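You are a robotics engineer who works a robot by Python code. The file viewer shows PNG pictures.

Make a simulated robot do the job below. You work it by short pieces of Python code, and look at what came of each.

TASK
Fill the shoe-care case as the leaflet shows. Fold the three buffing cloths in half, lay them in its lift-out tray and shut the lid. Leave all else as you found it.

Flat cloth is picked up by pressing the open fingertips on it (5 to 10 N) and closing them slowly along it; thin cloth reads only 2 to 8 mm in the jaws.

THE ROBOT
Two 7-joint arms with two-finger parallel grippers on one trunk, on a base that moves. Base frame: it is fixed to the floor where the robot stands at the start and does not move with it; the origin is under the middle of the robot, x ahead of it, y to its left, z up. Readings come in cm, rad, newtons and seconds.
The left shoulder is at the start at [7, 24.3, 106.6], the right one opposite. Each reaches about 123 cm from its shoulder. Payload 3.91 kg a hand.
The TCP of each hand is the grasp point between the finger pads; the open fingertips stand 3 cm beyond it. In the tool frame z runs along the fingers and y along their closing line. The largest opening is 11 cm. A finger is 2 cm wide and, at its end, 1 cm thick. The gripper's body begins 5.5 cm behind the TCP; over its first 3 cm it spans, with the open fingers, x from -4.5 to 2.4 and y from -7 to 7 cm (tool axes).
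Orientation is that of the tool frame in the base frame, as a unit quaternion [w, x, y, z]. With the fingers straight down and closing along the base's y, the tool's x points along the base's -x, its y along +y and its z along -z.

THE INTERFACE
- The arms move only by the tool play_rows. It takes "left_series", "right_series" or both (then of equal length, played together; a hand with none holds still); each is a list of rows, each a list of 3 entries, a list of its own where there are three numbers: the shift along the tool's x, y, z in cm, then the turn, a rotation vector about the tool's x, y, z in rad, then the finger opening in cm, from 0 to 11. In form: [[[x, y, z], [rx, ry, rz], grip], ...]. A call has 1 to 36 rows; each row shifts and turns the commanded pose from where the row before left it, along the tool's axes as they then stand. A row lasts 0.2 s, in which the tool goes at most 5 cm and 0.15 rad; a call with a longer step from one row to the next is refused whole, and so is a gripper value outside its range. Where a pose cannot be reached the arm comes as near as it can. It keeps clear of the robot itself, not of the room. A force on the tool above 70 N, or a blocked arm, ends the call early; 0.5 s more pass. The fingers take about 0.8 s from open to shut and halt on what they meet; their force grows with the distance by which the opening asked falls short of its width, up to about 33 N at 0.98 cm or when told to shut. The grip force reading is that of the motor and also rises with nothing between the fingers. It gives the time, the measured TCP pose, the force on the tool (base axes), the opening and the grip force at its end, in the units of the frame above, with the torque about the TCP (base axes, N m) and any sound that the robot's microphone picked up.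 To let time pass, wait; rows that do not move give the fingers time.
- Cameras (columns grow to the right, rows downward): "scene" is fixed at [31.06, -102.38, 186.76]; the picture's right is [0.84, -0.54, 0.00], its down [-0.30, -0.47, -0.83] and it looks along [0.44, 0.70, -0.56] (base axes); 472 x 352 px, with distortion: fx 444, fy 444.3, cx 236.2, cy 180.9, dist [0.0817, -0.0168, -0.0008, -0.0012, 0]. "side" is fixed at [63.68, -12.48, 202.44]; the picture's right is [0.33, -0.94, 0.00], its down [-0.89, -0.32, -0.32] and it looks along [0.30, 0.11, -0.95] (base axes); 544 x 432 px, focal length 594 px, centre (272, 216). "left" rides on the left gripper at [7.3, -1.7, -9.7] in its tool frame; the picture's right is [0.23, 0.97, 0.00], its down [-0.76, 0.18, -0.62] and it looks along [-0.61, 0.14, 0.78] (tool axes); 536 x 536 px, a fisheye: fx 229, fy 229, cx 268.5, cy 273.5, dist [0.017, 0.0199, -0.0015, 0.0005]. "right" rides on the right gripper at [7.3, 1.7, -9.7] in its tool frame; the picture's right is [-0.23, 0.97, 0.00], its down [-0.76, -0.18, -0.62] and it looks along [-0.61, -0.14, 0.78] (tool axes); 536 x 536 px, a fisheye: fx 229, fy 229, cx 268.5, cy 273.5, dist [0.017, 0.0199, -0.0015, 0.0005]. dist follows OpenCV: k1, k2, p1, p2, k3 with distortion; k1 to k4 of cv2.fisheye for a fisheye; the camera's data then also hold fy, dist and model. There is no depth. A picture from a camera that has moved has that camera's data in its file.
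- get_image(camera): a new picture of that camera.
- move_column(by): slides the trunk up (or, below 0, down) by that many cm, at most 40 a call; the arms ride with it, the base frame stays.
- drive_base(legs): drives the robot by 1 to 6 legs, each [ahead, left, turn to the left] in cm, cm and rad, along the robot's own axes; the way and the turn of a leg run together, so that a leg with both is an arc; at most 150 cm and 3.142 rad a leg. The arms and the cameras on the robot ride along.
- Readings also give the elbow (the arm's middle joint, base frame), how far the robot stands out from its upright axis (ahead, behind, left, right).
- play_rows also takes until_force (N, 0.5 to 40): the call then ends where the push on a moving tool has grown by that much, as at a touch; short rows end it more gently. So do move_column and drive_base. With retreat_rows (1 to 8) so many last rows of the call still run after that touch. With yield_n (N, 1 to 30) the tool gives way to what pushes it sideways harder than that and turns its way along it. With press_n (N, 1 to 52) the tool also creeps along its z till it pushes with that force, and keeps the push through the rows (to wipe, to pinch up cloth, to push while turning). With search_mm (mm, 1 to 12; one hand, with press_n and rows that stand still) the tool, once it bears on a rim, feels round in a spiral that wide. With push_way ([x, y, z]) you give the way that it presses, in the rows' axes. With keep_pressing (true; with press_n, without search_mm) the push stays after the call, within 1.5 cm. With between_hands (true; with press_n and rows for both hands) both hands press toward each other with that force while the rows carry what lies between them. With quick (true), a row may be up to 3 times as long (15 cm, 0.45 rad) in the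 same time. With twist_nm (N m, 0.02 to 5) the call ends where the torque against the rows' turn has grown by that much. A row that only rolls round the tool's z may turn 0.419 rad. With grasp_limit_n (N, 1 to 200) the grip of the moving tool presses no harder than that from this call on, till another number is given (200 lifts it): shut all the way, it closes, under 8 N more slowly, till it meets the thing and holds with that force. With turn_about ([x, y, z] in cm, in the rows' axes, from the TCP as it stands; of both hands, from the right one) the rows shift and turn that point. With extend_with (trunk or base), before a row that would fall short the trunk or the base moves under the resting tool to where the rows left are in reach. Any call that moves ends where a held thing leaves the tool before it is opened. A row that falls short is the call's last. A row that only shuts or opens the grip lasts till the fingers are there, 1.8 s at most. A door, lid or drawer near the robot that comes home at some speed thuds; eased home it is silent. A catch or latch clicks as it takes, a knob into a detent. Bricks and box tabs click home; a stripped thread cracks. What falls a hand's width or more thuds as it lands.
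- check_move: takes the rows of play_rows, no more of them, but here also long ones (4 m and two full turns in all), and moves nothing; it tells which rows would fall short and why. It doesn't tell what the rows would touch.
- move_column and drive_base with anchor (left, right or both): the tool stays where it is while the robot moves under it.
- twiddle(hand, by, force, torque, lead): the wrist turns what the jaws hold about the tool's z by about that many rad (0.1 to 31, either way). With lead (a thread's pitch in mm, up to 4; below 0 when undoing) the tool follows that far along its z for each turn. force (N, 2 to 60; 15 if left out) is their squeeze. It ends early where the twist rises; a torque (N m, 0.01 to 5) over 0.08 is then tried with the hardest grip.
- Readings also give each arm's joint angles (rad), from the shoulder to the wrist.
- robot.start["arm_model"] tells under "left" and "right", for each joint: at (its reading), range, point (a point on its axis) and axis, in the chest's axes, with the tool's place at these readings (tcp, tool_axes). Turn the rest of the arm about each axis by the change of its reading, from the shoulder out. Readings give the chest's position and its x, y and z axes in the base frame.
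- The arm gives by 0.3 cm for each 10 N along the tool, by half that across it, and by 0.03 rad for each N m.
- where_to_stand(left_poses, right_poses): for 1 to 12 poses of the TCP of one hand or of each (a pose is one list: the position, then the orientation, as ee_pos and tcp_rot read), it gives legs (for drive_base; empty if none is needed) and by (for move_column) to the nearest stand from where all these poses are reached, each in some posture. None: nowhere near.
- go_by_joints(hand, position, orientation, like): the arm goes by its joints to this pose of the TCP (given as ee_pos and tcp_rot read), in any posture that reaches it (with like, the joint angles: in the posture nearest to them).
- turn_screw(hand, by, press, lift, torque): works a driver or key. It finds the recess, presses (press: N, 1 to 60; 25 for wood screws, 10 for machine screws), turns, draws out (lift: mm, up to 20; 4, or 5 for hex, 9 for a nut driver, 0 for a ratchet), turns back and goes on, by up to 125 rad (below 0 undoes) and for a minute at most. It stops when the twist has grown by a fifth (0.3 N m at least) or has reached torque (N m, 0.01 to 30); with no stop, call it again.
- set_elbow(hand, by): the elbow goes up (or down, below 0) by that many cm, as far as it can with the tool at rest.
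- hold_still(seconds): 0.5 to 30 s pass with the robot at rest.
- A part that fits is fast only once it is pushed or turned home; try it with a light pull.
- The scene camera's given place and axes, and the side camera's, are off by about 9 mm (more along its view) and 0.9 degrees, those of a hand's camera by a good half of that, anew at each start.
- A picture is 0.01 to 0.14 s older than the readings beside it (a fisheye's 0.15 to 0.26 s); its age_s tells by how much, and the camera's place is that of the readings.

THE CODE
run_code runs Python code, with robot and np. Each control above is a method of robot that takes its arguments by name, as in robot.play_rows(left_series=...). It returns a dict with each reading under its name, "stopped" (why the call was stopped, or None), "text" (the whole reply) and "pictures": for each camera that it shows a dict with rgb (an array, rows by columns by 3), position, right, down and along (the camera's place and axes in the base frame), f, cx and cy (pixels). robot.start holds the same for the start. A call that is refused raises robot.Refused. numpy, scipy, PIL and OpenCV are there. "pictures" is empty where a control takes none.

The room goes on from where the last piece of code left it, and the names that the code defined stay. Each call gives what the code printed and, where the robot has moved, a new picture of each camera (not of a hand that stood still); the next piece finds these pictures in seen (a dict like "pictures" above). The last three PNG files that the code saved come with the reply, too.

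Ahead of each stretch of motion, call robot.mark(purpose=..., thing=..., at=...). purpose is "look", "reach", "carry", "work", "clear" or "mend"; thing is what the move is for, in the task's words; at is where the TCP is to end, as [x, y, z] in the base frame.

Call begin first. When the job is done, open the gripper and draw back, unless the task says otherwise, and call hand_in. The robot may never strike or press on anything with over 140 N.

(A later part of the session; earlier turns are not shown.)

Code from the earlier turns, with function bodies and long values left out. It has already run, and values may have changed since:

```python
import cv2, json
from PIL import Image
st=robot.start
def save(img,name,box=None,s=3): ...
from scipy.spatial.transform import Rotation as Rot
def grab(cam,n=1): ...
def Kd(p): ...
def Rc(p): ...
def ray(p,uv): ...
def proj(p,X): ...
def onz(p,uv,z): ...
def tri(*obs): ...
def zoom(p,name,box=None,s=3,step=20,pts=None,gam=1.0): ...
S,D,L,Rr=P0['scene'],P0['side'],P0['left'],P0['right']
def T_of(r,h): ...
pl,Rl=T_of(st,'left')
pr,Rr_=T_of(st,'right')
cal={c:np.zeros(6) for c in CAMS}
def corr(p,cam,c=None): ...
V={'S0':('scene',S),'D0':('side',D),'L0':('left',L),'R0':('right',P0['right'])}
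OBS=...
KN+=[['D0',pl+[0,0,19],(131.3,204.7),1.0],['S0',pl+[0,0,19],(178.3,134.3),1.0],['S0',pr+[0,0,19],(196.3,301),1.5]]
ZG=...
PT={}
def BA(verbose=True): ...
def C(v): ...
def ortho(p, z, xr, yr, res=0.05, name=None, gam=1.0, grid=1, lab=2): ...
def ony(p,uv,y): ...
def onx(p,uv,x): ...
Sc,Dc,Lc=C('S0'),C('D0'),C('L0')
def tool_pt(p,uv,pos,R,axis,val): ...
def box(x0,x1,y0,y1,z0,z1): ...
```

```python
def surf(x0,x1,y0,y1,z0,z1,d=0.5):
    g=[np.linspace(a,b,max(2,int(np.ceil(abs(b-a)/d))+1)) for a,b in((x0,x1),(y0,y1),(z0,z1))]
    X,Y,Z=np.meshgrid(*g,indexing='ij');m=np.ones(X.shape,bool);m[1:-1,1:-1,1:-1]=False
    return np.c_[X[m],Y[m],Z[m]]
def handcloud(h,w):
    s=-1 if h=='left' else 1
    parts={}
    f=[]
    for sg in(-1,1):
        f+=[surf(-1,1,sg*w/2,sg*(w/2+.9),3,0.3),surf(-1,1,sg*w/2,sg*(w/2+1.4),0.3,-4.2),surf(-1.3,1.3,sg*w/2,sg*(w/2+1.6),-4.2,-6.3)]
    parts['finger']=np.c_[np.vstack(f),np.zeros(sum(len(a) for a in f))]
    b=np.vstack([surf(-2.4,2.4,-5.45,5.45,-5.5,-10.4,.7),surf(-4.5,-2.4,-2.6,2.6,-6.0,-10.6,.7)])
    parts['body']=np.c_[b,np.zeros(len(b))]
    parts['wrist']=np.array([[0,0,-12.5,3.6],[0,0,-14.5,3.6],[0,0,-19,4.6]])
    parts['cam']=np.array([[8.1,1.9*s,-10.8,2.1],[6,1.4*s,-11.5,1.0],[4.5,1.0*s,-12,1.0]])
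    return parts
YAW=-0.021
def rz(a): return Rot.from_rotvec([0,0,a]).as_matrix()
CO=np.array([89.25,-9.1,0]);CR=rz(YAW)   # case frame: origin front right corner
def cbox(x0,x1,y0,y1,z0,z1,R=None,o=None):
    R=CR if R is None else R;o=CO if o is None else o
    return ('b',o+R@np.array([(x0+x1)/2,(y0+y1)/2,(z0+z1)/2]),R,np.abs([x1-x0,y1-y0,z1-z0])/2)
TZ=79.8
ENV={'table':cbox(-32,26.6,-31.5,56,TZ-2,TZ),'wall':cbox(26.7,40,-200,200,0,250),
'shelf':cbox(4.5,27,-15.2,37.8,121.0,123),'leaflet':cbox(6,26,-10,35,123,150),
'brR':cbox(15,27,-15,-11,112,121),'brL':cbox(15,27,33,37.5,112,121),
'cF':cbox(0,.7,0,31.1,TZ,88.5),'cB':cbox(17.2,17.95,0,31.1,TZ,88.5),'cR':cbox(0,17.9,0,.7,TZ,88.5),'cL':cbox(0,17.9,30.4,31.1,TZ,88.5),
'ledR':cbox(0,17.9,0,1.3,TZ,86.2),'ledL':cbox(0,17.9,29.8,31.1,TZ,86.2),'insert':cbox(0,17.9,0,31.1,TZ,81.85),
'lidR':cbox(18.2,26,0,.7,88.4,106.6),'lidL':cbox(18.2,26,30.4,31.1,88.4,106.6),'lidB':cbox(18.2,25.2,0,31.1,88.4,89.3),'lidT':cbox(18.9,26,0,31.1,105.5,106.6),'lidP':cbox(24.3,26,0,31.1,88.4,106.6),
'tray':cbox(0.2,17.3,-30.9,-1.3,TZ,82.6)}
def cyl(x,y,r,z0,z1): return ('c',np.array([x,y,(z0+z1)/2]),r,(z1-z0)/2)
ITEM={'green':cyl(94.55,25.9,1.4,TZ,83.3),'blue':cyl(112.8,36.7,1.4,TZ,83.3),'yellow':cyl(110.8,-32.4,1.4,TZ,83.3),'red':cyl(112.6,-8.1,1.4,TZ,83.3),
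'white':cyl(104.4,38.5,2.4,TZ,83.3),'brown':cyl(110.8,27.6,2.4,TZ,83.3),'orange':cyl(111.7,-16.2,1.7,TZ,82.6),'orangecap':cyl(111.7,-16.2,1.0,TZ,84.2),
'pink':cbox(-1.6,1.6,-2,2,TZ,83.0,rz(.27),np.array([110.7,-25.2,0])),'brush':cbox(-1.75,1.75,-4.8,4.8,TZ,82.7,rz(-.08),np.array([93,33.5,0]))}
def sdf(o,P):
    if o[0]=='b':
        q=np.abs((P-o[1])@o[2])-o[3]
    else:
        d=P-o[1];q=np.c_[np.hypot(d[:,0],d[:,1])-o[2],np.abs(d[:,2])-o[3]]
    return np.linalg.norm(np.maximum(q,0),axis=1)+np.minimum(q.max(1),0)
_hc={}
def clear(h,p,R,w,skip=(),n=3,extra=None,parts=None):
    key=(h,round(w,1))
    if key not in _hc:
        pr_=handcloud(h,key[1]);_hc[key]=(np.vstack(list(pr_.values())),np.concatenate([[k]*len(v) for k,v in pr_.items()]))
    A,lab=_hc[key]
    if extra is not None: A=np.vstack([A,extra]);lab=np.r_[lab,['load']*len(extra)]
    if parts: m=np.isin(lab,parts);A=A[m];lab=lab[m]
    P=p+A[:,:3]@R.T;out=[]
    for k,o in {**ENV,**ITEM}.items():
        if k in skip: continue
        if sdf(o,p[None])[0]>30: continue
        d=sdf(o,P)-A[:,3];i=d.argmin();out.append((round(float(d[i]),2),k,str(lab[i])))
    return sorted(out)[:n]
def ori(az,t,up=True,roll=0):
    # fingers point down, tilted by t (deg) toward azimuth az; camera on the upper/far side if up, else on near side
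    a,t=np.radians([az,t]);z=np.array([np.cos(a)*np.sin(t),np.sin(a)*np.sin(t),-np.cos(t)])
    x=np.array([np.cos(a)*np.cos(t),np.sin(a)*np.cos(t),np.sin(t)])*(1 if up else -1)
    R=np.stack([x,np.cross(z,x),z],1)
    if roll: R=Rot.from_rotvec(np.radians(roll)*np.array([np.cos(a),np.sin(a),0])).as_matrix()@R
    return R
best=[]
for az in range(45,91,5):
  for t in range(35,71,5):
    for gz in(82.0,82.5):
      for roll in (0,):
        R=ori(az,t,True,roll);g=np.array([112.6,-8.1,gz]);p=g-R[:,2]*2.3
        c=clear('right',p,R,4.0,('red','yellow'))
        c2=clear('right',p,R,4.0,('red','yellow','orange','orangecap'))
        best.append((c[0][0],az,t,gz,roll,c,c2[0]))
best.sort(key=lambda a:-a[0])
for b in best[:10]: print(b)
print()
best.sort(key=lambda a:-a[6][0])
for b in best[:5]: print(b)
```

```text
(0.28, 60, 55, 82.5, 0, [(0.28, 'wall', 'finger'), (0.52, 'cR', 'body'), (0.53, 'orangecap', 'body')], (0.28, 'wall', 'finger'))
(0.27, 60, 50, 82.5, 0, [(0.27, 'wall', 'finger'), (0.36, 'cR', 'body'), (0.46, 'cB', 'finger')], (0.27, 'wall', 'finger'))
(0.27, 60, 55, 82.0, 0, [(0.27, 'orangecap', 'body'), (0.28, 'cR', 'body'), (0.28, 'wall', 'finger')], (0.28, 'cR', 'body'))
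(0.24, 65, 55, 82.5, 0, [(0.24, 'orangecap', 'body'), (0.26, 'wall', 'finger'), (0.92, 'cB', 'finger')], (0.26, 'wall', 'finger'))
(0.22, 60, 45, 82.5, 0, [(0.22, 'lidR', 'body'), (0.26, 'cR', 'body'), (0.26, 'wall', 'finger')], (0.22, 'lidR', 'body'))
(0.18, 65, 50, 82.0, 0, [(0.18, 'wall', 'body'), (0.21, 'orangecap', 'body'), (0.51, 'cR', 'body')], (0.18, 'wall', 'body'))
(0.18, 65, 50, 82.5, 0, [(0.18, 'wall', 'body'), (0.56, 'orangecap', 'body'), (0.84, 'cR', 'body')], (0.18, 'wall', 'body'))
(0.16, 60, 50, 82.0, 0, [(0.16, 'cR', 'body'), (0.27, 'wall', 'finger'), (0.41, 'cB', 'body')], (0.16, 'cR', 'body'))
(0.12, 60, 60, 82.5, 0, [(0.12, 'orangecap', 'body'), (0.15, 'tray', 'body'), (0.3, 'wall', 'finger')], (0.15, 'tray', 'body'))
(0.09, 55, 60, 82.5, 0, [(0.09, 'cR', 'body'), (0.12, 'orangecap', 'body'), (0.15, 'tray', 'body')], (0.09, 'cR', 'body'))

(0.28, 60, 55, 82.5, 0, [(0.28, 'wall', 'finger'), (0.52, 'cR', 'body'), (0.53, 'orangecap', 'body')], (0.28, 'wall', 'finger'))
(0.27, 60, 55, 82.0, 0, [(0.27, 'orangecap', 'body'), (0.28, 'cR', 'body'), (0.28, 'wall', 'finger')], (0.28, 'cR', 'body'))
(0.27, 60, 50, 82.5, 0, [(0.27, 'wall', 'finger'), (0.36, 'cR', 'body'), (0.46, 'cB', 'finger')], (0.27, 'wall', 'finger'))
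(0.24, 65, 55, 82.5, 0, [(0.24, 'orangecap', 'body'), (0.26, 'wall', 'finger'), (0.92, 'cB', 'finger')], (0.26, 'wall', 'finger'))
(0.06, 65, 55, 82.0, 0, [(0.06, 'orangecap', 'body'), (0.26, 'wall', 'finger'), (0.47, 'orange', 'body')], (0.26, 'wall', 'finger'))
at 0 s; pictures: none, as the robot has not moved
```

```python
from scipy.spatial.transform import Slerp
from scipy.ndimage import gaussian_filter1d
LAST=dict(st)
def upd(r):
    for k,v in r.items():
        if k not in('pictures',): LAST[k]=v
    return r
def pose(h): return T_of(LAST,h)
GR={'left':11.0,'right':11.0}
def quat(R):
    q=Rot.from_matrix(R).as_quat();return [float(q[3]),float(q[0]),float(q[1]),float(q[2])]
def plan(h,wps,v=4.0,w=0.13,blend=2.0,acc=1.3,start=None,vend=0.0):
    """wps: list of (pos,R or None,grip or None); returns list of (pos,R,grip) one per row"""
    p0,R0,g0=start if start else (*pose(h),GR[h])
    Ps=[np.array(p0,float)];Rs=[R0];Gs=[g0]
    for a in wps:
        Ps.append(np.array(a[0],float));Rs.append(a[1] if len(a)>1 and a[1] is not None else Rs[-1]);Gs.append(a[2] if len(a)>2 and a[2] is not None else Gs[-1])
    Ps=np.array(Ps);Q=Rot.from_matrix(np.array(Rs));k=v/w
    L=np.array([max(np.linalg.norm(Ps[i+1]-Ps[i]),k*(Q[i].inv()*Q[i+1]).magnitude(),1e-3) for i in range(len(Ps)-1)])
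    s=np.r_[0,np.cumsum(L)];n=max(int(s[-1]/0.05),40);ss=np.linspace(0,s[-1],n);ds=ss[1]
    P=np.stack([np.interp(ss,s,Ps[:,j]) for j in range(3)],1);G=np.interp(ss,s,Gs)
    q=Slerp(s,Q)(ss).as_quat()
    for i in range(1,n):
        if q[i]@q[i-1]<0:q[i]*=-1
    if blend>0 and len(wps)>1:
        sg=blend/2/ds;m=min(int(4*sg)+1,n-1)
        def sm(A):
            B=np.r_[2*A[0]-A[m:0:-1],A,2*A[-1]-A[-2:-m-2:-1]];return gaussian_filter1d(B,sg,axis=0,mode='nearest')[m:m+n]
        P2=sm(P);q2=sm(q);P2[0],P2[-1],q2[0],q2[-1]=P[0],P[-1],q[0],q[-1];P,q=P2,q2
    Qd=Rot.from_quat(q)
    dl=np.maximum(np.linalg.norm(np.diff(P,axis=0),axis=1),k*(Qd[:-1].inv()*Qd[1:]).magnitude())+1e-9
    u=np.r_[0,np.cumsum(dl)];um=(u[1:]+u[:-1])/2
    vel=np.minimum(v,np.minimum(np.sqrt(2*acc*um+.15),np.sqrt(2*acc*.7*(u[-1]-um)+.1+vend**2)))
    t=np.r_[0,np.cumsum(dl/vel)];N=max(1,int(np.ceil(t[-1])))
    tt=np.linspace(0,t[-1],N+1)[1:];tt[-1]=t[-1]
    Rr=Slerp(t,Qd)(np.clip(tt,0,t[-1])).as_matrix()
    return [(np.array([np.interp(x,t,P[:,j]) for j in range(3)]),Rr[i],float(np.interp(x,t,G))) for i,x in enumerate(tt)]
def rows_of(h,tr,start=None):
    p,R=start if start else pose(h);out=[]
    for q,Q,g in tr:
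        out.append([[float(a) for a in R.T@(q-p)],[float(a) for a in Rot.from_matrix(R.T@Q).as_rotvec()],float(np.clip(g,0,11))]);p,R=q,Q
    return out
def chk(h,tr,skip=(),extra=None,w=None,n=4):
    d={}
    for i,(p,R,g) in enumerate(tr):
        for c in clear(h,p,R,w if w is not None else round(g*2)/2,skip,6,extra):
            if (c[1],c[2]) not in d or c[0]<d[(c[1],c[2])][0]: d[(c[1],c[2])]=(c[0],c[1],c[2],i)
    return sorted(d.values())[:n]
def brief(r):
    s='t %.1f stop %s'%(r['t'],r['stopped'])
    for h in('left','right'):
        if h+'_ee_pos' in r: s+='\n %s %s q%s F%s w%.2f gf%.1f el%s j%s'%(h[0],r[h+'_ee_pos'],r[h+'_tcp_rot'],r[h+'_force'],r[h+'_width'],r[h+'_grasp_force'],r.get(h+'_elbow'),np.round(r.get(h+'_joint angles',[]),2).tolist())
    keys=set(LAST.keys())
    extra=[l for l in r['text'].split('\n') if l.split(':')[0] not in st]
    print(s,'\n ',' | '.join(extra))
def play(left=None,right=None,quiet=False,**kw):
    trs={h:t for h,t in(('left',left),('right',right)) if t}
    N=max(len(t) for t in trs.values())
    trs={h:list(t)+[t[-1]]*(N-len(t)) for h,t in trs.items()}
    R={h:rows_of(h,t) for h,t in trs.items()}
    for i in range(0,N,36):
        r=upd(robot.play_rows(**{h+'_series':x[i:i+36] for h,x in R.items()},**kw))
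        if r['stopped']: break
    for h,t in trs.items(): GR[h]=t[-1][2]
    if not quiet: brief(r)
    return r
def reach(h,p,R):
    r=robot.check_move(**{h+'_series':rows_of(h,[(np.array(p,float),R,5)])});return r['text']
for h,g,R in [('left',(112.8,36.7,82),ori(0,20,False)),('left',(94.55,25.9,82),ori(75,0,False)),('right',(112.6,-8.1,82.5),ori(60,53,True)),('right',(103.3,17.5,83),ori(55,53,True)),('right',(110.8,-32.4,82),ori(0,25,True)),('left',(103,1.9,83),ori(0,0,False))]:
    print(h,g,reach(h,np.array(g)-2.5*R[:,2],R))
```

```text
left (112.8, 36.7, 82) every row is in reach
left (94.55, 25.9, 82) every row is in reach
right (112.6, -8.1, 82.5) every row is in reach
right (103.3, 17.5, 83) every row is in reach
right (110.8, -32.4, 82) right hand would fall short: row 1 (row 1: joint 7 at its end (1 is at the shoulder); short by 43.2 cm and 2.478 rad; another posture of the arm reaches the last pose; with extend_with the robot looks for a place from which the rows are in reach)
left (103, 1.9, 83) every row is in reach
at 0 s; pictures: scene, side
```

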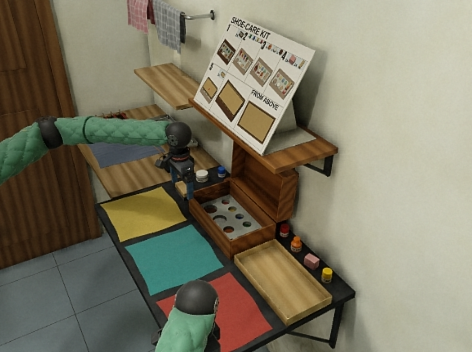

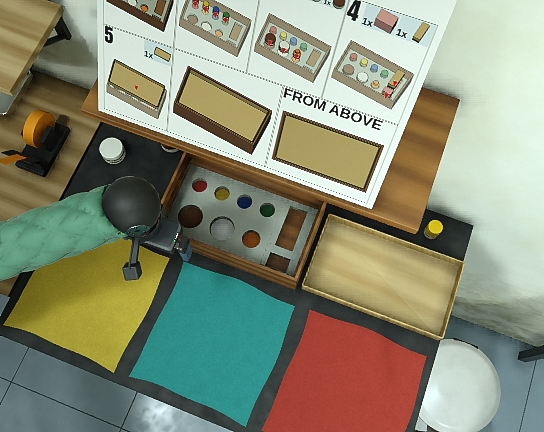

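```python
Rg=ori(78,0,False)
tr=plan('left',[((92,24.3,94.5),ori(55,0,False),6.5),((94.55,25.9,90.0),Rg,5.2)],blend=3)
print(len(tr),chk('left',tr,('green',)))
print(clear('left',np.array([94.55,25.9,84.5]),Rg,5.2,('green',)))
assert chk('left',tr,('green',))[0][0]>0.8
robot.mark(purpose='reach',thing='green bottle',at=[94.55,25.9,84.6])
r=play(left=tr)
def snap(h,name,n=4):
    p=grab(h,n);V[name]=(h,p);VP[name]=pose(h) if h in('left','right') else None;return C(name)
VP={'L0':(pl,Rl),'R0':(pr,Rr_)}
c=snap('left','L1');snap('side','D1');snap('scene','S1')
names=list(PT)
zoom(c,'a.png',(60,0,500,360),3,20,proj(c,[PT[n] for n in names]+[[94.55,25.9,83.3]]),gam=.8)
```

```text
14 [(1.22, 'cL', 'finger', 10), (2.41, 'ledL', 'finger', 12), (3.22, 'shelf', 'wrist', 7), (3.36, 'cF', 'finger', 10)]
[(1.21, 'brush', 'finger'), (1.63, 'cL', 'body'), (1.7, 'table', 'finger')]
t 3.9 stop None
 l [94.44, 26.02, 90.17] q[-0.002, -0.63, 0.777, 0.002] F[-0.1, 0.2, 0.0] w5.31 gf0.0 el[52.2, 54.2, 106.8] j[1.57, 0.65, -1.5, 1.32, 1.55, -1.63, 2.03]
 r [58.07, -45.79, 96.19] q[-0.001, -0.001, 1.0, 0.001] F[-0.2, 0.1, -0.1] w10.99 gf0.0 el[19.0, -77.1, 107.9] j[1.64, 1.42, -1.44, 2.17, -1.46, 1.72, -2.38] 
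  left joints allow a turn about the tool's z of: [4.887, -0.873]
at 4 s; pictures: scene, left, side, a.png
```

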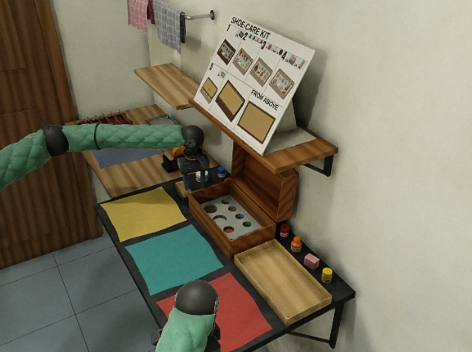

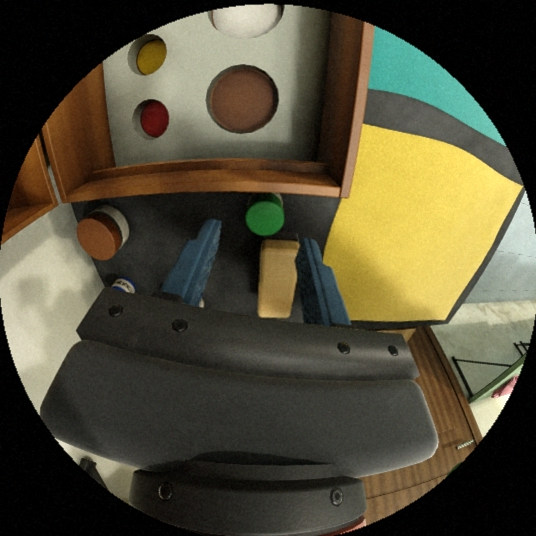

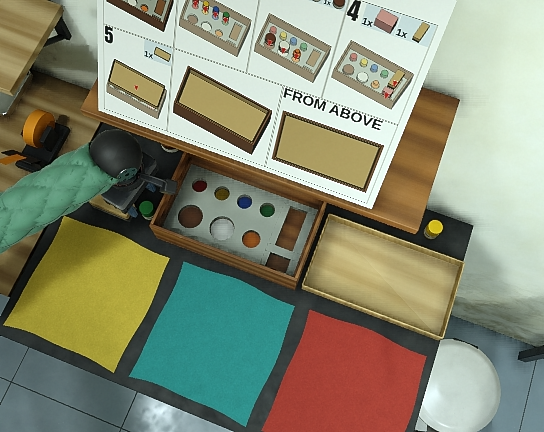

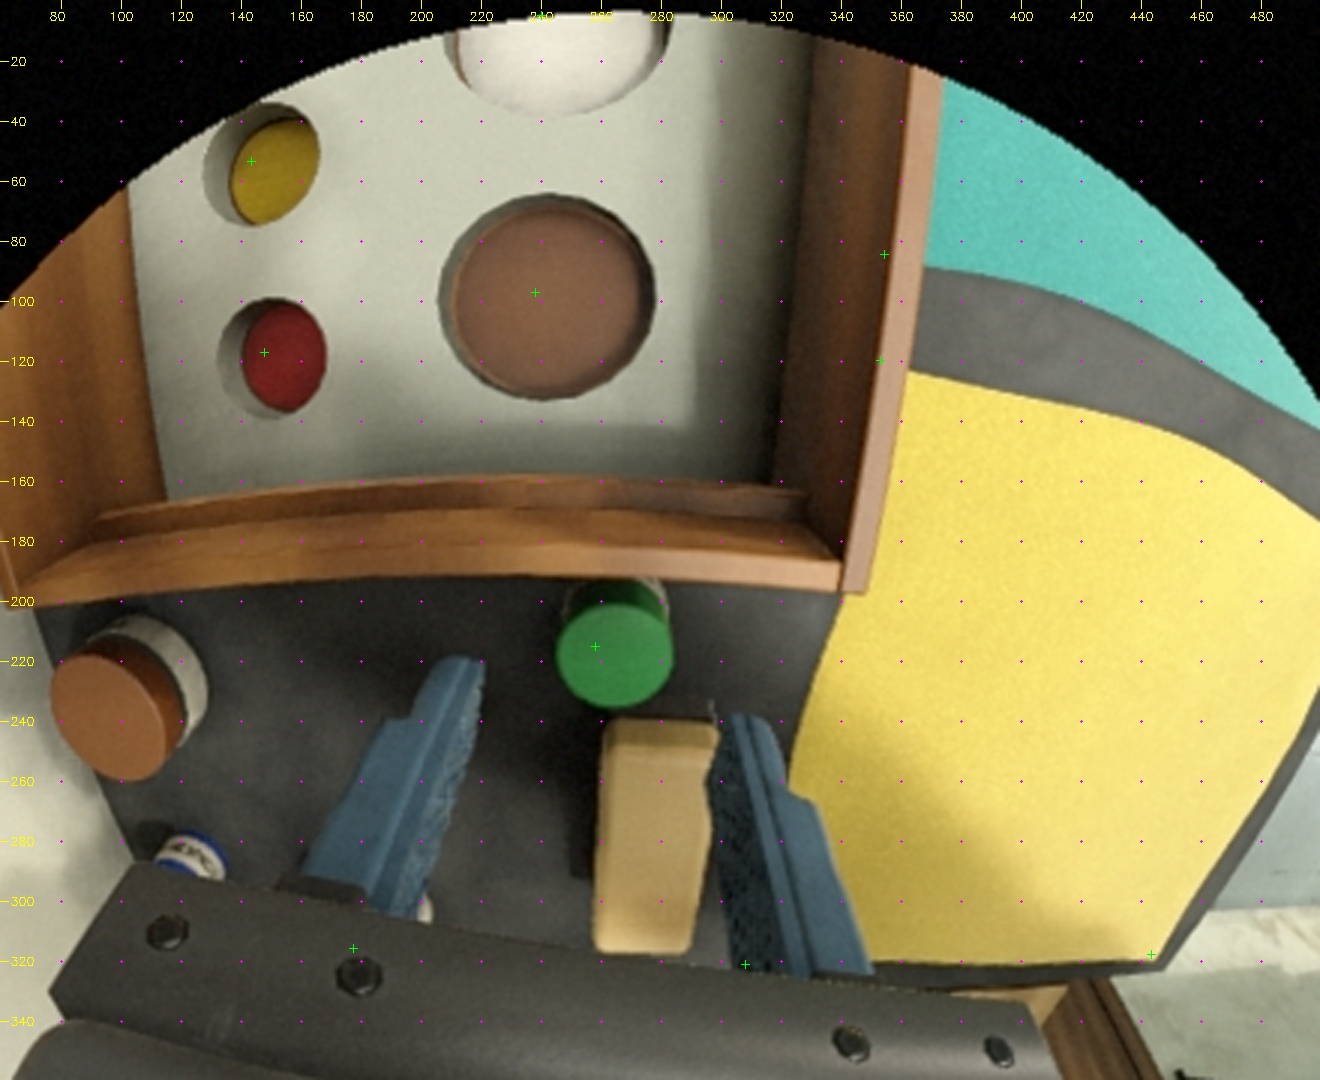

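```python
from scipy.ndimage import map_coordinates
from scipy.optimize import minimize
def circ(view,c,r,rng=0.5,rr=0.15,sat=6,arc=None,ret=False):
    p=C(view) if isinstance(view,str) else view
    img=cv2.GaussianBlur(p['rgb'].astype(np.float32),(0,0),0.6)
    c=np.array(c,float);res=0.04;m=r+rng+rr+0.5
    g=np.arange(-m,m,res);X,Y=np.meshgrid(g,g,indexing='ij')
    uv=proj(p,np.c_[c[0]+X.ravel(),c[1]+Y.ravel(),np.full(X.size,c[2])]).reshape(X.shape+(2,)).astype(np.float32)
    O=cv2.remap(img,uv[...,0],uv[...,1],cv2.INTER_CUBIC)
    gx=np.gradient(O,axis=0)/res;gy=np.gradient(O,axis=1)/res
    th=np.linspace(*(np.radians(arc) if arc else (0,2*np.pi)),90,endpoint=False);cs,sn=np.cos(th),np.sin(th)
    pxcm=np.linalg.norm(proj(p,c+[0.5,0,0])-proj(p,c-[0.5,0,0]))
    def sc(a):
        i=(a[0]+a[2]*cs+m)/res;j=(a[1]+a[2]*sn+m)/res
        G=np.stack([map_coordinates(gx[...,k],[i,j],order=1)*cs+map_coordinates(gy[...,k],[i,j],order=1)*sn for k in range(3)],1)
        return -np.mean(np.log1p(np.linalg.norm(G,axis=1)/pxcm/sat))
    b=min(((sc((x,y,q)),x,y,q) for x in np.arange(-rng,rng+.01,.1) for y in np.arange(-rng,rng+.01,.1) for q in (np.arange(r-rr,r+rr+.01,.075) if rr else [r])))
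    if rr: a=minimize(sc,b[1:],method='Nelder-Mead',options=dict(initial_simplex=np.array(b[1:])+np.r_[[[0,0,0]],np.eye(3)*.04],xatol=.003,fatol=1e-4)).x
    else: a=np.r_[minimize(lambda a:sc((a[0],a[1],r)),b[1:3],method='Nelder-Mead',options=dict(initial_simplex=np.array(b[1:3])+np.r_[[[0,0]],np.eye(2)*.04],xatol=.003,fatol=1e-4)).x,r]
    cc=c+[a[0],a[1],0]
    DR.append(proj(p,cc+np.c_[a[2]*cs,a[2]*sn,0*cs][::5]))
    return cc,a[2],proj(p,cc)[0]
def zoomd(p,name,box,s,step=20,gam=.8,pts=None):
    zoom(p,name,box,s,step,pts,gam);im=np.array(Image.open(name))
    for d in DR:
        for u,v in d: cv2.circle(im,(int((u-box[0]+.5)*s),int((v-box[1]+.5)*s)),1,(0,255,255),-1)
    Image.fromarray(im).save(name);DR.clear()
DR=[]
def setobs(v,n,uv,s=.4):
    OBS[:]=[o for o in OBS if not(o[0]==v and o[1]==n)];OBS.append([v,n,tuple(uv),s])
HR={'hRed':1.6,'hYel':1.6,'hBlu':1.6,'hGrn':1.6,'hBrn':2.6,'hWht':2.6,'hOra':1.9}
for v,ns,bx,s,fn in [('L1',['hRed','hYel','hBrn'],(60,0,400,280),4,'a.png'),('L0',['hRed','hYel','hBlu','hBrn','hWht'],(150,220,340,320),7,'b.png'),('D1',list(HR),(130,150,330,290),7,'c.png')]:
    for n in ns:
        g=PT[n] if v!='L1' else onz(C(v),{'hRed':(150.5,119),'hYel':(146.5,54.5),'hBrn':(242,98.5)}[n],81.85)[0]
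        cc,rad,uv=circ(v,g,HR[n],.3,.08,3);print(v,n,cc,round(rad,2),uv);setobs(v,n,uv)
    g={'L1':(264.5,218),'L0':(309.5,269.3),'D1':(146,207)}[v]
    cc,rad,uv=circ(v,onz(C(v),g,83.3)[0],1.45,.3,.15);print(v,'green',cc,rad,uv);setobs(v,'green',uv)
    if v=='L1':
        cc,rad,uv=circ(v,onz(C(v),(98,238),83.3)[0],2.4,.3,.15);print(v,'brown',cc,rad,uv);setobs(v,'brown',uv)
    zoomd(C(v),fn,bx,s)
```

```text
L1 hRed [103.17  17.72  81.85] 1.65 [149.72 119.12]
L1 hYel [103.02  12.45  81.85] 1.65 [145.99  54.26]
L1 hBrn [95.84 16.89 81.85] 2.66 [241.39  98.79]
L1 green [94.   26.21 83.3 ] 1.5410627862140918 [264.71 218.65]
L1 brown [111.32  27.81  83.3 ] 2.506908854131808 [ 94.78 239.9 ]
L0 hRed [103.46  17.5   81.85] 1.6 [239.95 297.14]
L0 hYel [103.31  12.29  81.85] 1.63 [207.84 290.74]
L0 hBlu [103.19   7.05  81.85] 1.61 [176.26 284.19]
L0 hBrn [96.18 16.69 81.85] 2.61 [241.98 259.68]
L0 hWht [96.08  9.53 81.86] 2.56 [191.94 249.95]
L0 green [94.66 25.89 83.3 ] 1.5197156879890001 [309.74 269.52]
D1 hRed [103.33  17.52  81.85] 1.61 [199.03 184.7 ]
D1 hYel [103.2   12.28  81.85] 1.63 [221.46 192.86]
D1 hBlu [103.08   7.04  81.85] 1.62 [244.04 201.07]
D1 hGrn [102.95   1.83  81.85] 1.62 [266.73 209.38]
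D1 hBrn [96.06 16.69 81.85] 2.63 [189.92 215.92]
D1 hWht [95.89  9.43 81.86] 2.65 [221.53 227.64]
D1 hOra [95.72  2.82 81.85] 1.93 [250.66 238.52]
D1 green [94.37 25.85 83.3 ] 1.4809013737517462 [145.71 207.03]
at 4 s; pictures: a.png, b.png, c.png
```

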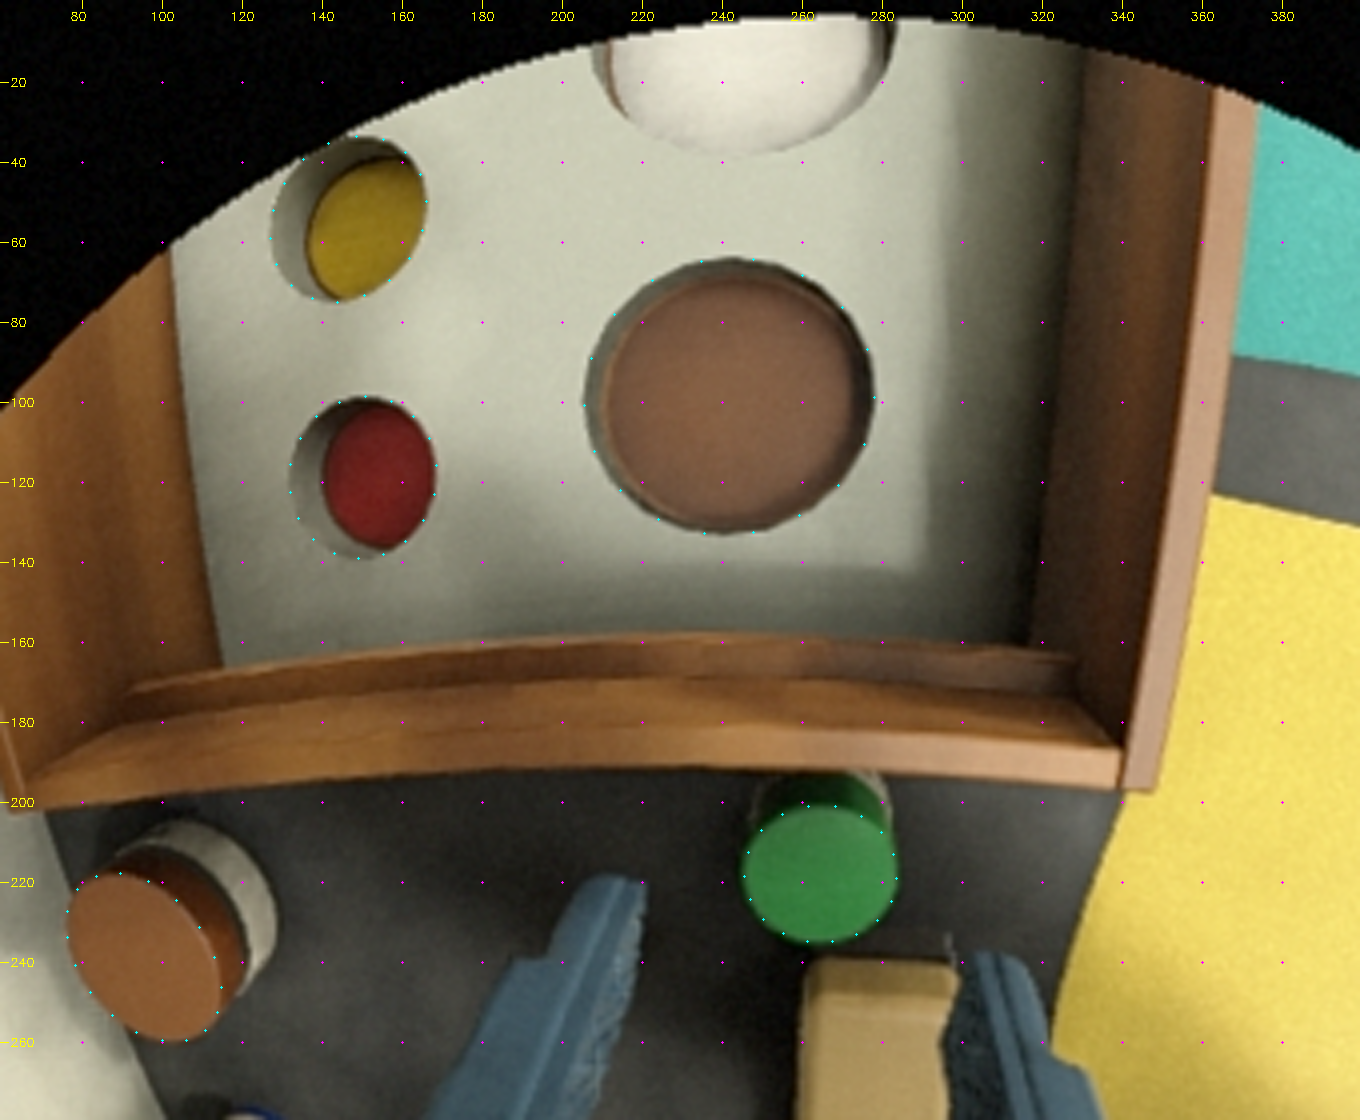

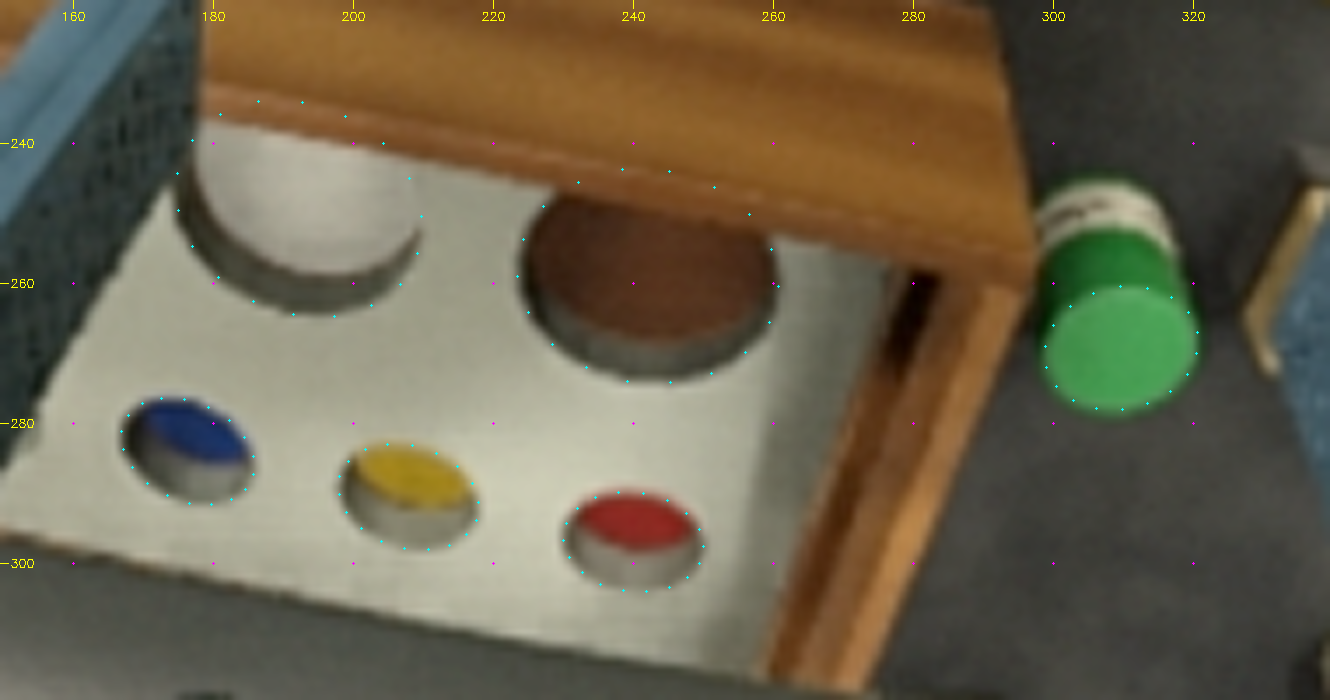

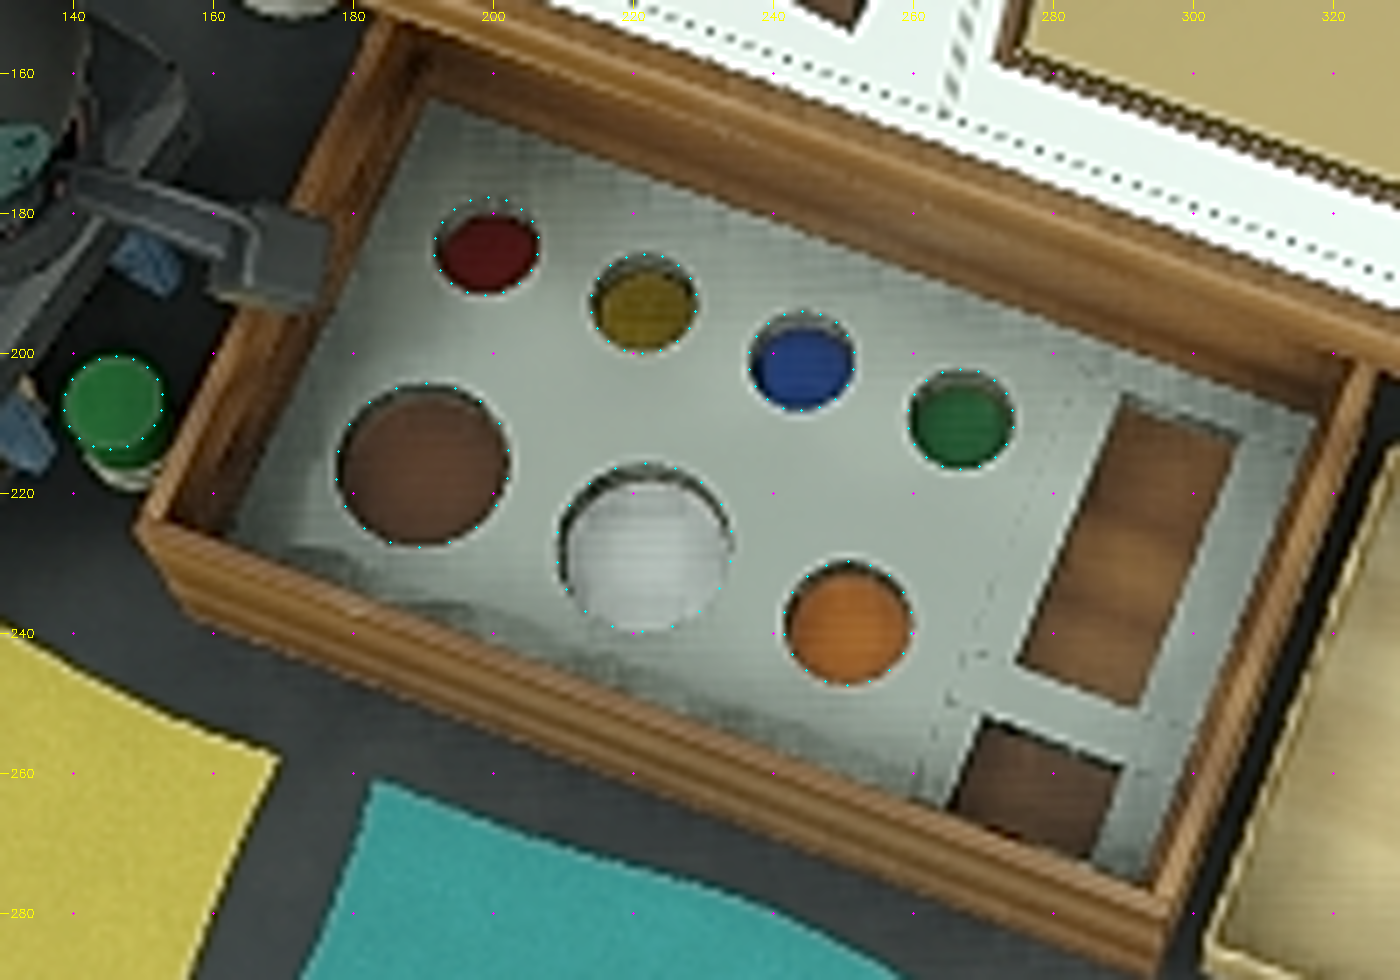

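```python
OBS[:]=[o for o in OBS if not(o[0]=='D0' and o[1] in HR)]
def known(v,t,uv,s=.7):
    p,R=VP[v];KN.append([v,p+R@np.array(t,float),uv,s])
known('L1',(1,-2.655,3),(221,220.5));known('L1',(1,2.655,3),(303.5,237.5))
setobs('L1','caseFLtop',(348,197),.6);setobs('L0','caseFLtop',(297,257),.8);setobs('D1','caseFLtop',(149,224),.8)
setobs('L1','yelBL',(446.5,321.5),.7);setobs('D1','yelBL',(63,217.5),1.)
setobs('S0','brown',(228.5,180.3),1.0)
ZG['rim']=['caseFRtop','caseBRtop','caseFLtop'];ZG['bottle']=['green','yelTop']
BA()
zoom(C('L1'),'a.png',(170,170,360,330),7,10,gam=.7)
```

```text
scene [ 0.06 -0.29  1.07] [-0.06  0.18 -0.69]
side [0.29 0.16 0.93] [-0.03  0.13 -0.5 ]
left [ 0.65  0.12 -0.68] [ 0.01  0.07 -0.37]
right [-0.45 -0.27 -0.07] [-0.28  0.01  0.62]
rms 13.2637121718418
  res D0 caseFRtop [-0.   1.5]
  res L0 yelBL [ 0.4 -1.6]
  res L0 yelTop [-2.3  0.7]
  res L0 known [1.5 0.4]
  res L0 known [1.2 0.7]
  res L0 known [-0.9  1. ]
  res L0 known [-3.   2.1]
  res R0 caseFRtop [1.3 0.5]
  res R0 caseFRbot [-1.3  0.3]
  res L1 yelBL [-133.7   -0.2]
  res L1 known [-3.5 -0.2]
  res D1 caseFLtop [0.1 1.4]
brown [110.9   27.53  83.89]
caseBRtop [106.54  -9.52  88.82]
caseFLtop [89.5  21.98 88.83]
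caseFRbot [89.05 -9.15 80.49]
caseFRtop [89.27 -8.95 88.81]
green [94.02 25.75 84.02]
hBlu [102.95   7.17  82.17]
hBrn [95.9  16.73 82.18]
hGrn [102.85   1.95  82.18]
hOra [95.62  2.9  82.18]
hRed [103.16  17.61  82.17]
hWht [95.83  9.57 82.18]
hYel [103.06  12.39  82.17]
redBL [ 86.22 -13.3   80.12]
redBR [ 85.26 -38.39  80.13]
redFL [ 60.86 -12.2   80.13]
shelfBR [115.65 -24.02 123.17]
shelfFR [ 93.61 -23.64 123.13]
tableBR [115.38 -40.66  79.78]
tealBL [86.69 14.74 80.13]
tealBR [ 85.86 -10.25  80.14]
tealFL [61.52 15.91 80.13]
tealFR [60.54 -9.13 80.12]
trayBL [106.28 -10.57  82.9 ]
trayBR [105.64 -40.06  82.89]
trayFL [ 89.41 -10.43  82.9 ]
trayFR [ 88.93 -39.85  82.9 ]
whtTop [104.09  38.59  83.56]
yelBL [87.02 42.75 80.15]
yelBR [86.44 17.82 80.13]
yelFL [62.09 44.03 80.13]
yelFR [61.11 19.03 80.13]
yelTop [110.62 -32.24  83.99]
at 4 s; pictures: a.png
```

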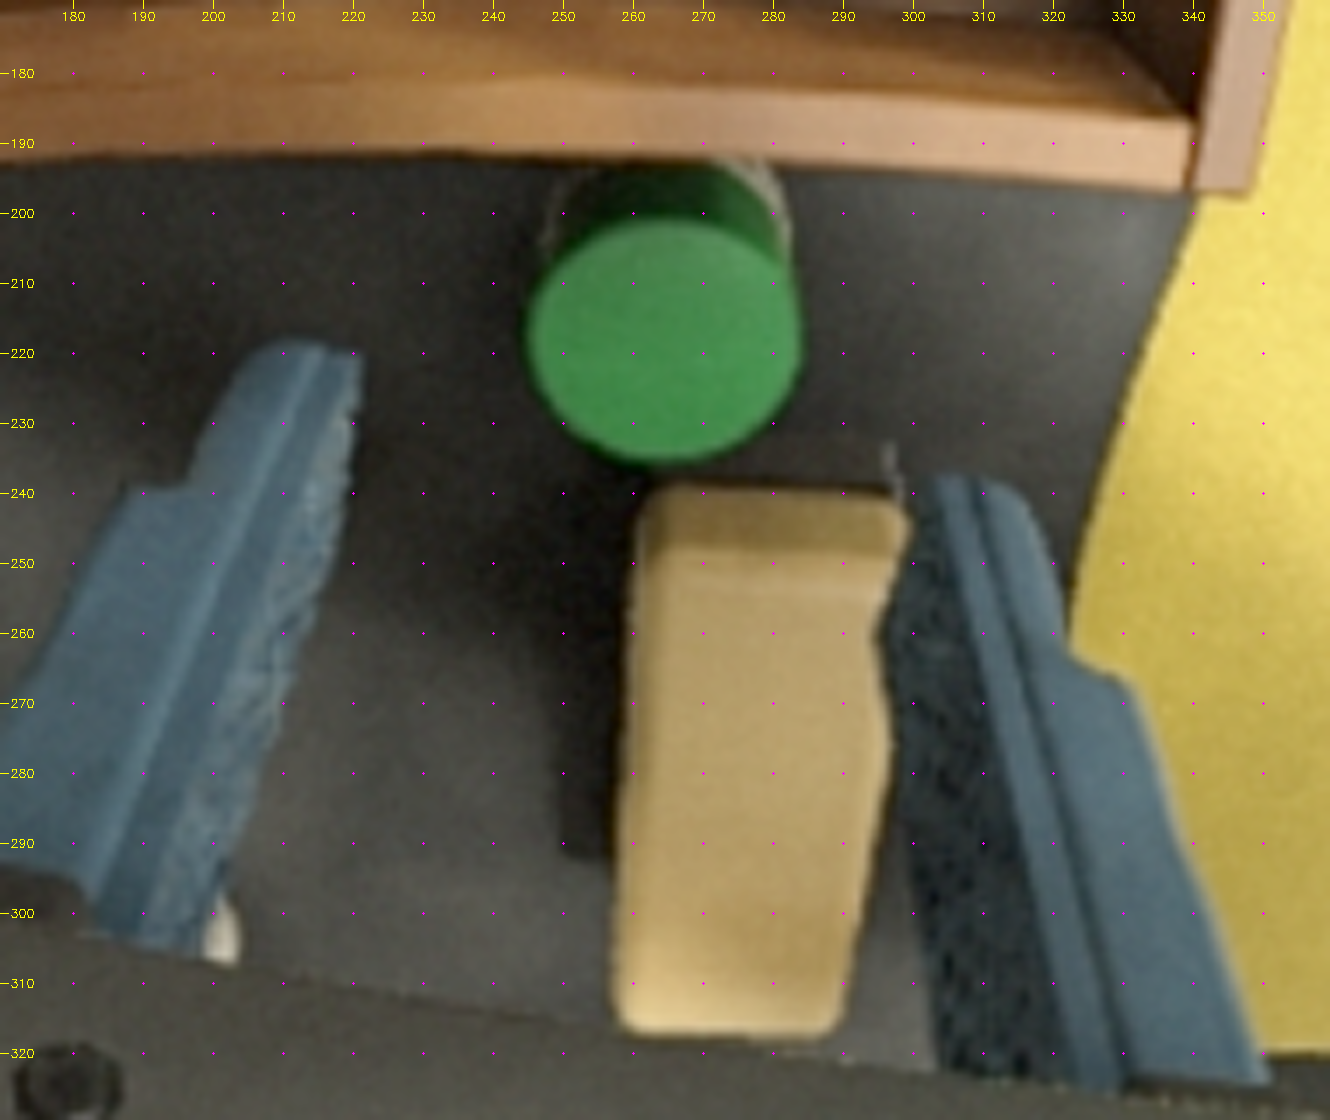

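```python
OBS[:]=[o for o in OBS if not(o[0]=='L1' and o[1]=='yelBL')]
setobs('L1','yelFL',(446.5,321.5),.7);setobs('L1','yelFR',(522,185.5),1.5)
BA()
```

```text
scene [ 0.1  -0.32  0.91] [-0.06  0.17 -0.69]
side [0.36 0.15 0.8 ] [-0.04  0.1  -0.53]
left [ 0.7   0.13 -0.68] [ 0.03 -0.03 -0.41]
right [-0.45 -0.27 -0.07] [-0.3   0.01  0.62]
rms 0.8210382598781659
  res D0 caseFRtop [-0.   1.5]
  res L0 yelTop [-2.   0.6]
  res L0 known [1.3 0.4]
  res L0 known [-1.2  1. ]
  res L0 known [-3.2  2.1]
  res R0 caseFRtop [1.2 0.6]
  res R0 caseFRbot [-1.3  0.4]
  res L1 yelFL [-1.8 -1.4]
  res L1 known [-3.7 -0.2]
  res D1 caseFLtop [0.1 1.4]
  res D1 yelBL [ 0.8 -2.1]
brown [110.91  27.53  83.91]
caseBRtop [106.55  -9.55  88.84]
caseFLtop [89.49 21.98 88.85]
caseFRbot [89.04 -9.19 80.51]
caseFRtop [89.27 -8.99 88.83]
green [94.   25.75 84.02]
hBlu [102.95   7.15  82.19]
hBrn [95.89 16.73 82.19]
hGrn [102.85   1.93  82.19]
hOra [95.61  2.88 82.19]
hRed [103.16  17.6   82.18]
hWht [95.82  9.56 82.19]
hYel [103.05  12.37  82.19]
redBL [ 86.21 -13.35  80.15]
redBR [ 85.27 -38.45  80.16]
redFL [ 60.85 -12.25  80.16]
shelfBR [115.68 -24.06 123.22]
shelfFR [ 93.62 -23.7  123.18]
tableBR [115.41 -40.7   79.79]
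tealBL [86.67 14.73 80.16]
tealBR [ 85.85 -10.29  80.17]
tealFL [61.48 15.88 80.16]
tealFR [60.52 -9.18 80.16]
trayBL [106.29 -10.6   82.92]
trayBR [105.66 -40.11  82.91]
trayFL [ 89.4  -10.47  82.92]
trayFR [ 88.94 -39.91  82.92]
whtTop [104.07  38.61  83.58]
yelBL [87.24 42.81 80.16]
yelBR [86.43 17.81 80.16]
yelFL [61.99 44.02 80.18]
yelFR [61.07 18.99 80.16]
yelTop [110.65 -32.28  83.99]
at 4 s; pictures: none, as the robot has not moved
```

```python
for k in KN:
    pass
KN[:]=[k for k in KN if k[0] in('D0','S0')]
for uv,t in [((178.5,213.5),(1,-5.6,3)),((178,239),(-1,-5.6,3)),((340,246),(1,5.6,3)),((331.5,267),(-1,5.6,3))]: known('L0',t,uv,1.2)
for uv,t in [((192,249),(1,-5.6,3)),((202.5,270.5),(-1,-5.6,3)),((358.5,213.5),(1,5.6,3)),((359,240),(-1,5.6,3))]: known('R0',t,uv,1.2)
known('L1',(1,-2.755,3),(221,220.5),1);known('L1',(1,2.755,3),(303.5,237.5),1)
BA(False);print(PT['green'],PT['hGrn'],PT['tealBL'],cal['left'])
def mkenv():
    global CO,ENV,TZ
    TZ=80.05;CO=np.array([89.0,-9.1,0]);RZ=88.8
    ENV={'table':cbox(-32,26.8,-31.5,56,TZ-2,TZ),'wall':cbox(26.9,40,-200,200,0,250),
    'shelf':cbox(4.5,27,-15.2,37.8,121.2,123.2),'leaflet':cbox(6,26,-10,35,123,150),
    'brR':cbox(15,27,-15,-11,112,121),'brL':cbox(15,27,33,37.5,112,121),
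    'cF':cbox(0,.6,0,31.1,TZ,RZ),'cB':cbox(17.4,18.1,0,31.1,TZ,RZ),'cR':cbox(0,18,0,.6,TZ,RZ),'cL':cbox(0,18,30.5,31.1,TZ,RZ),
    'ledR':cbox(0,18,0,1.3,TZ,86.4),'ledL':cbox(0,18,29.8,31.1,TZ,86.4),'insert':cbox(0,18,0,31.1,TZ,82.2),
    'lidR':cbox(18.2,26,0,.7,88.7,106.9),'lidL':cbox(18.2,26,30.4,31.1,88.7,106.9),'lidB':cbox(18.2,25.2,0,31.1,88.7,89.5),'lidT':cbox(18.9,26,0,31.1,105.7,106.9),'lidP':cbox(24.3,26,0,31.1,88.7,106.9),
    'tray':cbox(0.3,17.4,-30.9,-1.3,TZ,82.9)}
mkenv()
ITEM.update({'green':cyl(94,25.75,1.45,TZ,84),'blue':cyl(112.3,36.3,1.45,TZ,84),'yellow':cyl(110.65,-32.3,1.45,TZ,84),'red':cyl(112.4,-8.2,1.45,TZ,84),'white':cyl(104.1,38.6,2.45,TZ,83.8),'brown':cyl(110.9,27.5,2.45,TZ,83.9),'orange':cyl(111.6,-16.2,1.75,TZ,83),'orangecap':cyl(111.6,-16.2,1.0,TZ,84.6)})
def hold(h,g,n=1):
    p,R=pose(h);return [(p,R,g)]*n
g=PT['green'];pg=np.array([g[0],g[1],85.0])
tr=plan('left',[(pg+[0,0,3.2],Rg,5.0),(pg,Rg,4.8)],v=2.5)
print(chk('left',tr,('green',)))
tr+=[(pg,Rg,4.8),(pg,Rg,0)]
r=play(left=tr,grasp_limit_n=14)
c=snap('left','L2');zoom(c,'a.png',(170,170,360,330),6,10,gam=.7)
```

```text
[94.01 25.7  84.15] [102.78   1.83  82.35] [86.63 14.69 80.31] [ 0.73  0.14 -0.86 -0.   -0.   -0.01]
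[(1.47, 'brush', 'finger', 2), (1.75, 'cL', 'body', 3), (1.95, 'table', 'finger', 3), (2.08, 'cL', 'finger', 2)]
t 6.6 stop None
 l [94.04, 25.68, 84.96] q[0.001, -0.629, 0.777, -0.001] F[-0.1, -0.1, -0.3] w2.90 gf12.7 el[52.0, 54.4, 104.1] j[1.51, 0.66, -1.5, 1.34, 1.51, -1.58, 2.04]
 r [58.07, -45.79, 96.19] q[-0.001, -0.001, 1.0, 0.001] F[-0.2, -0.1, 0.0] w10.99 gf0.0 el[19.0, -77.1, 107.9] j[1.64, 1.42, -1.44, 2.17, -1.46, 1.72, -2.38] 
  left_mean force: [0.05, 0.15, 0.02] | right_mean force: [-0.18, -0.02, -0.02] | left joints allow a turn about the tool's z of: [4.887, -0.873]
at 7 s; pictures: scene, left, side, a.png
```

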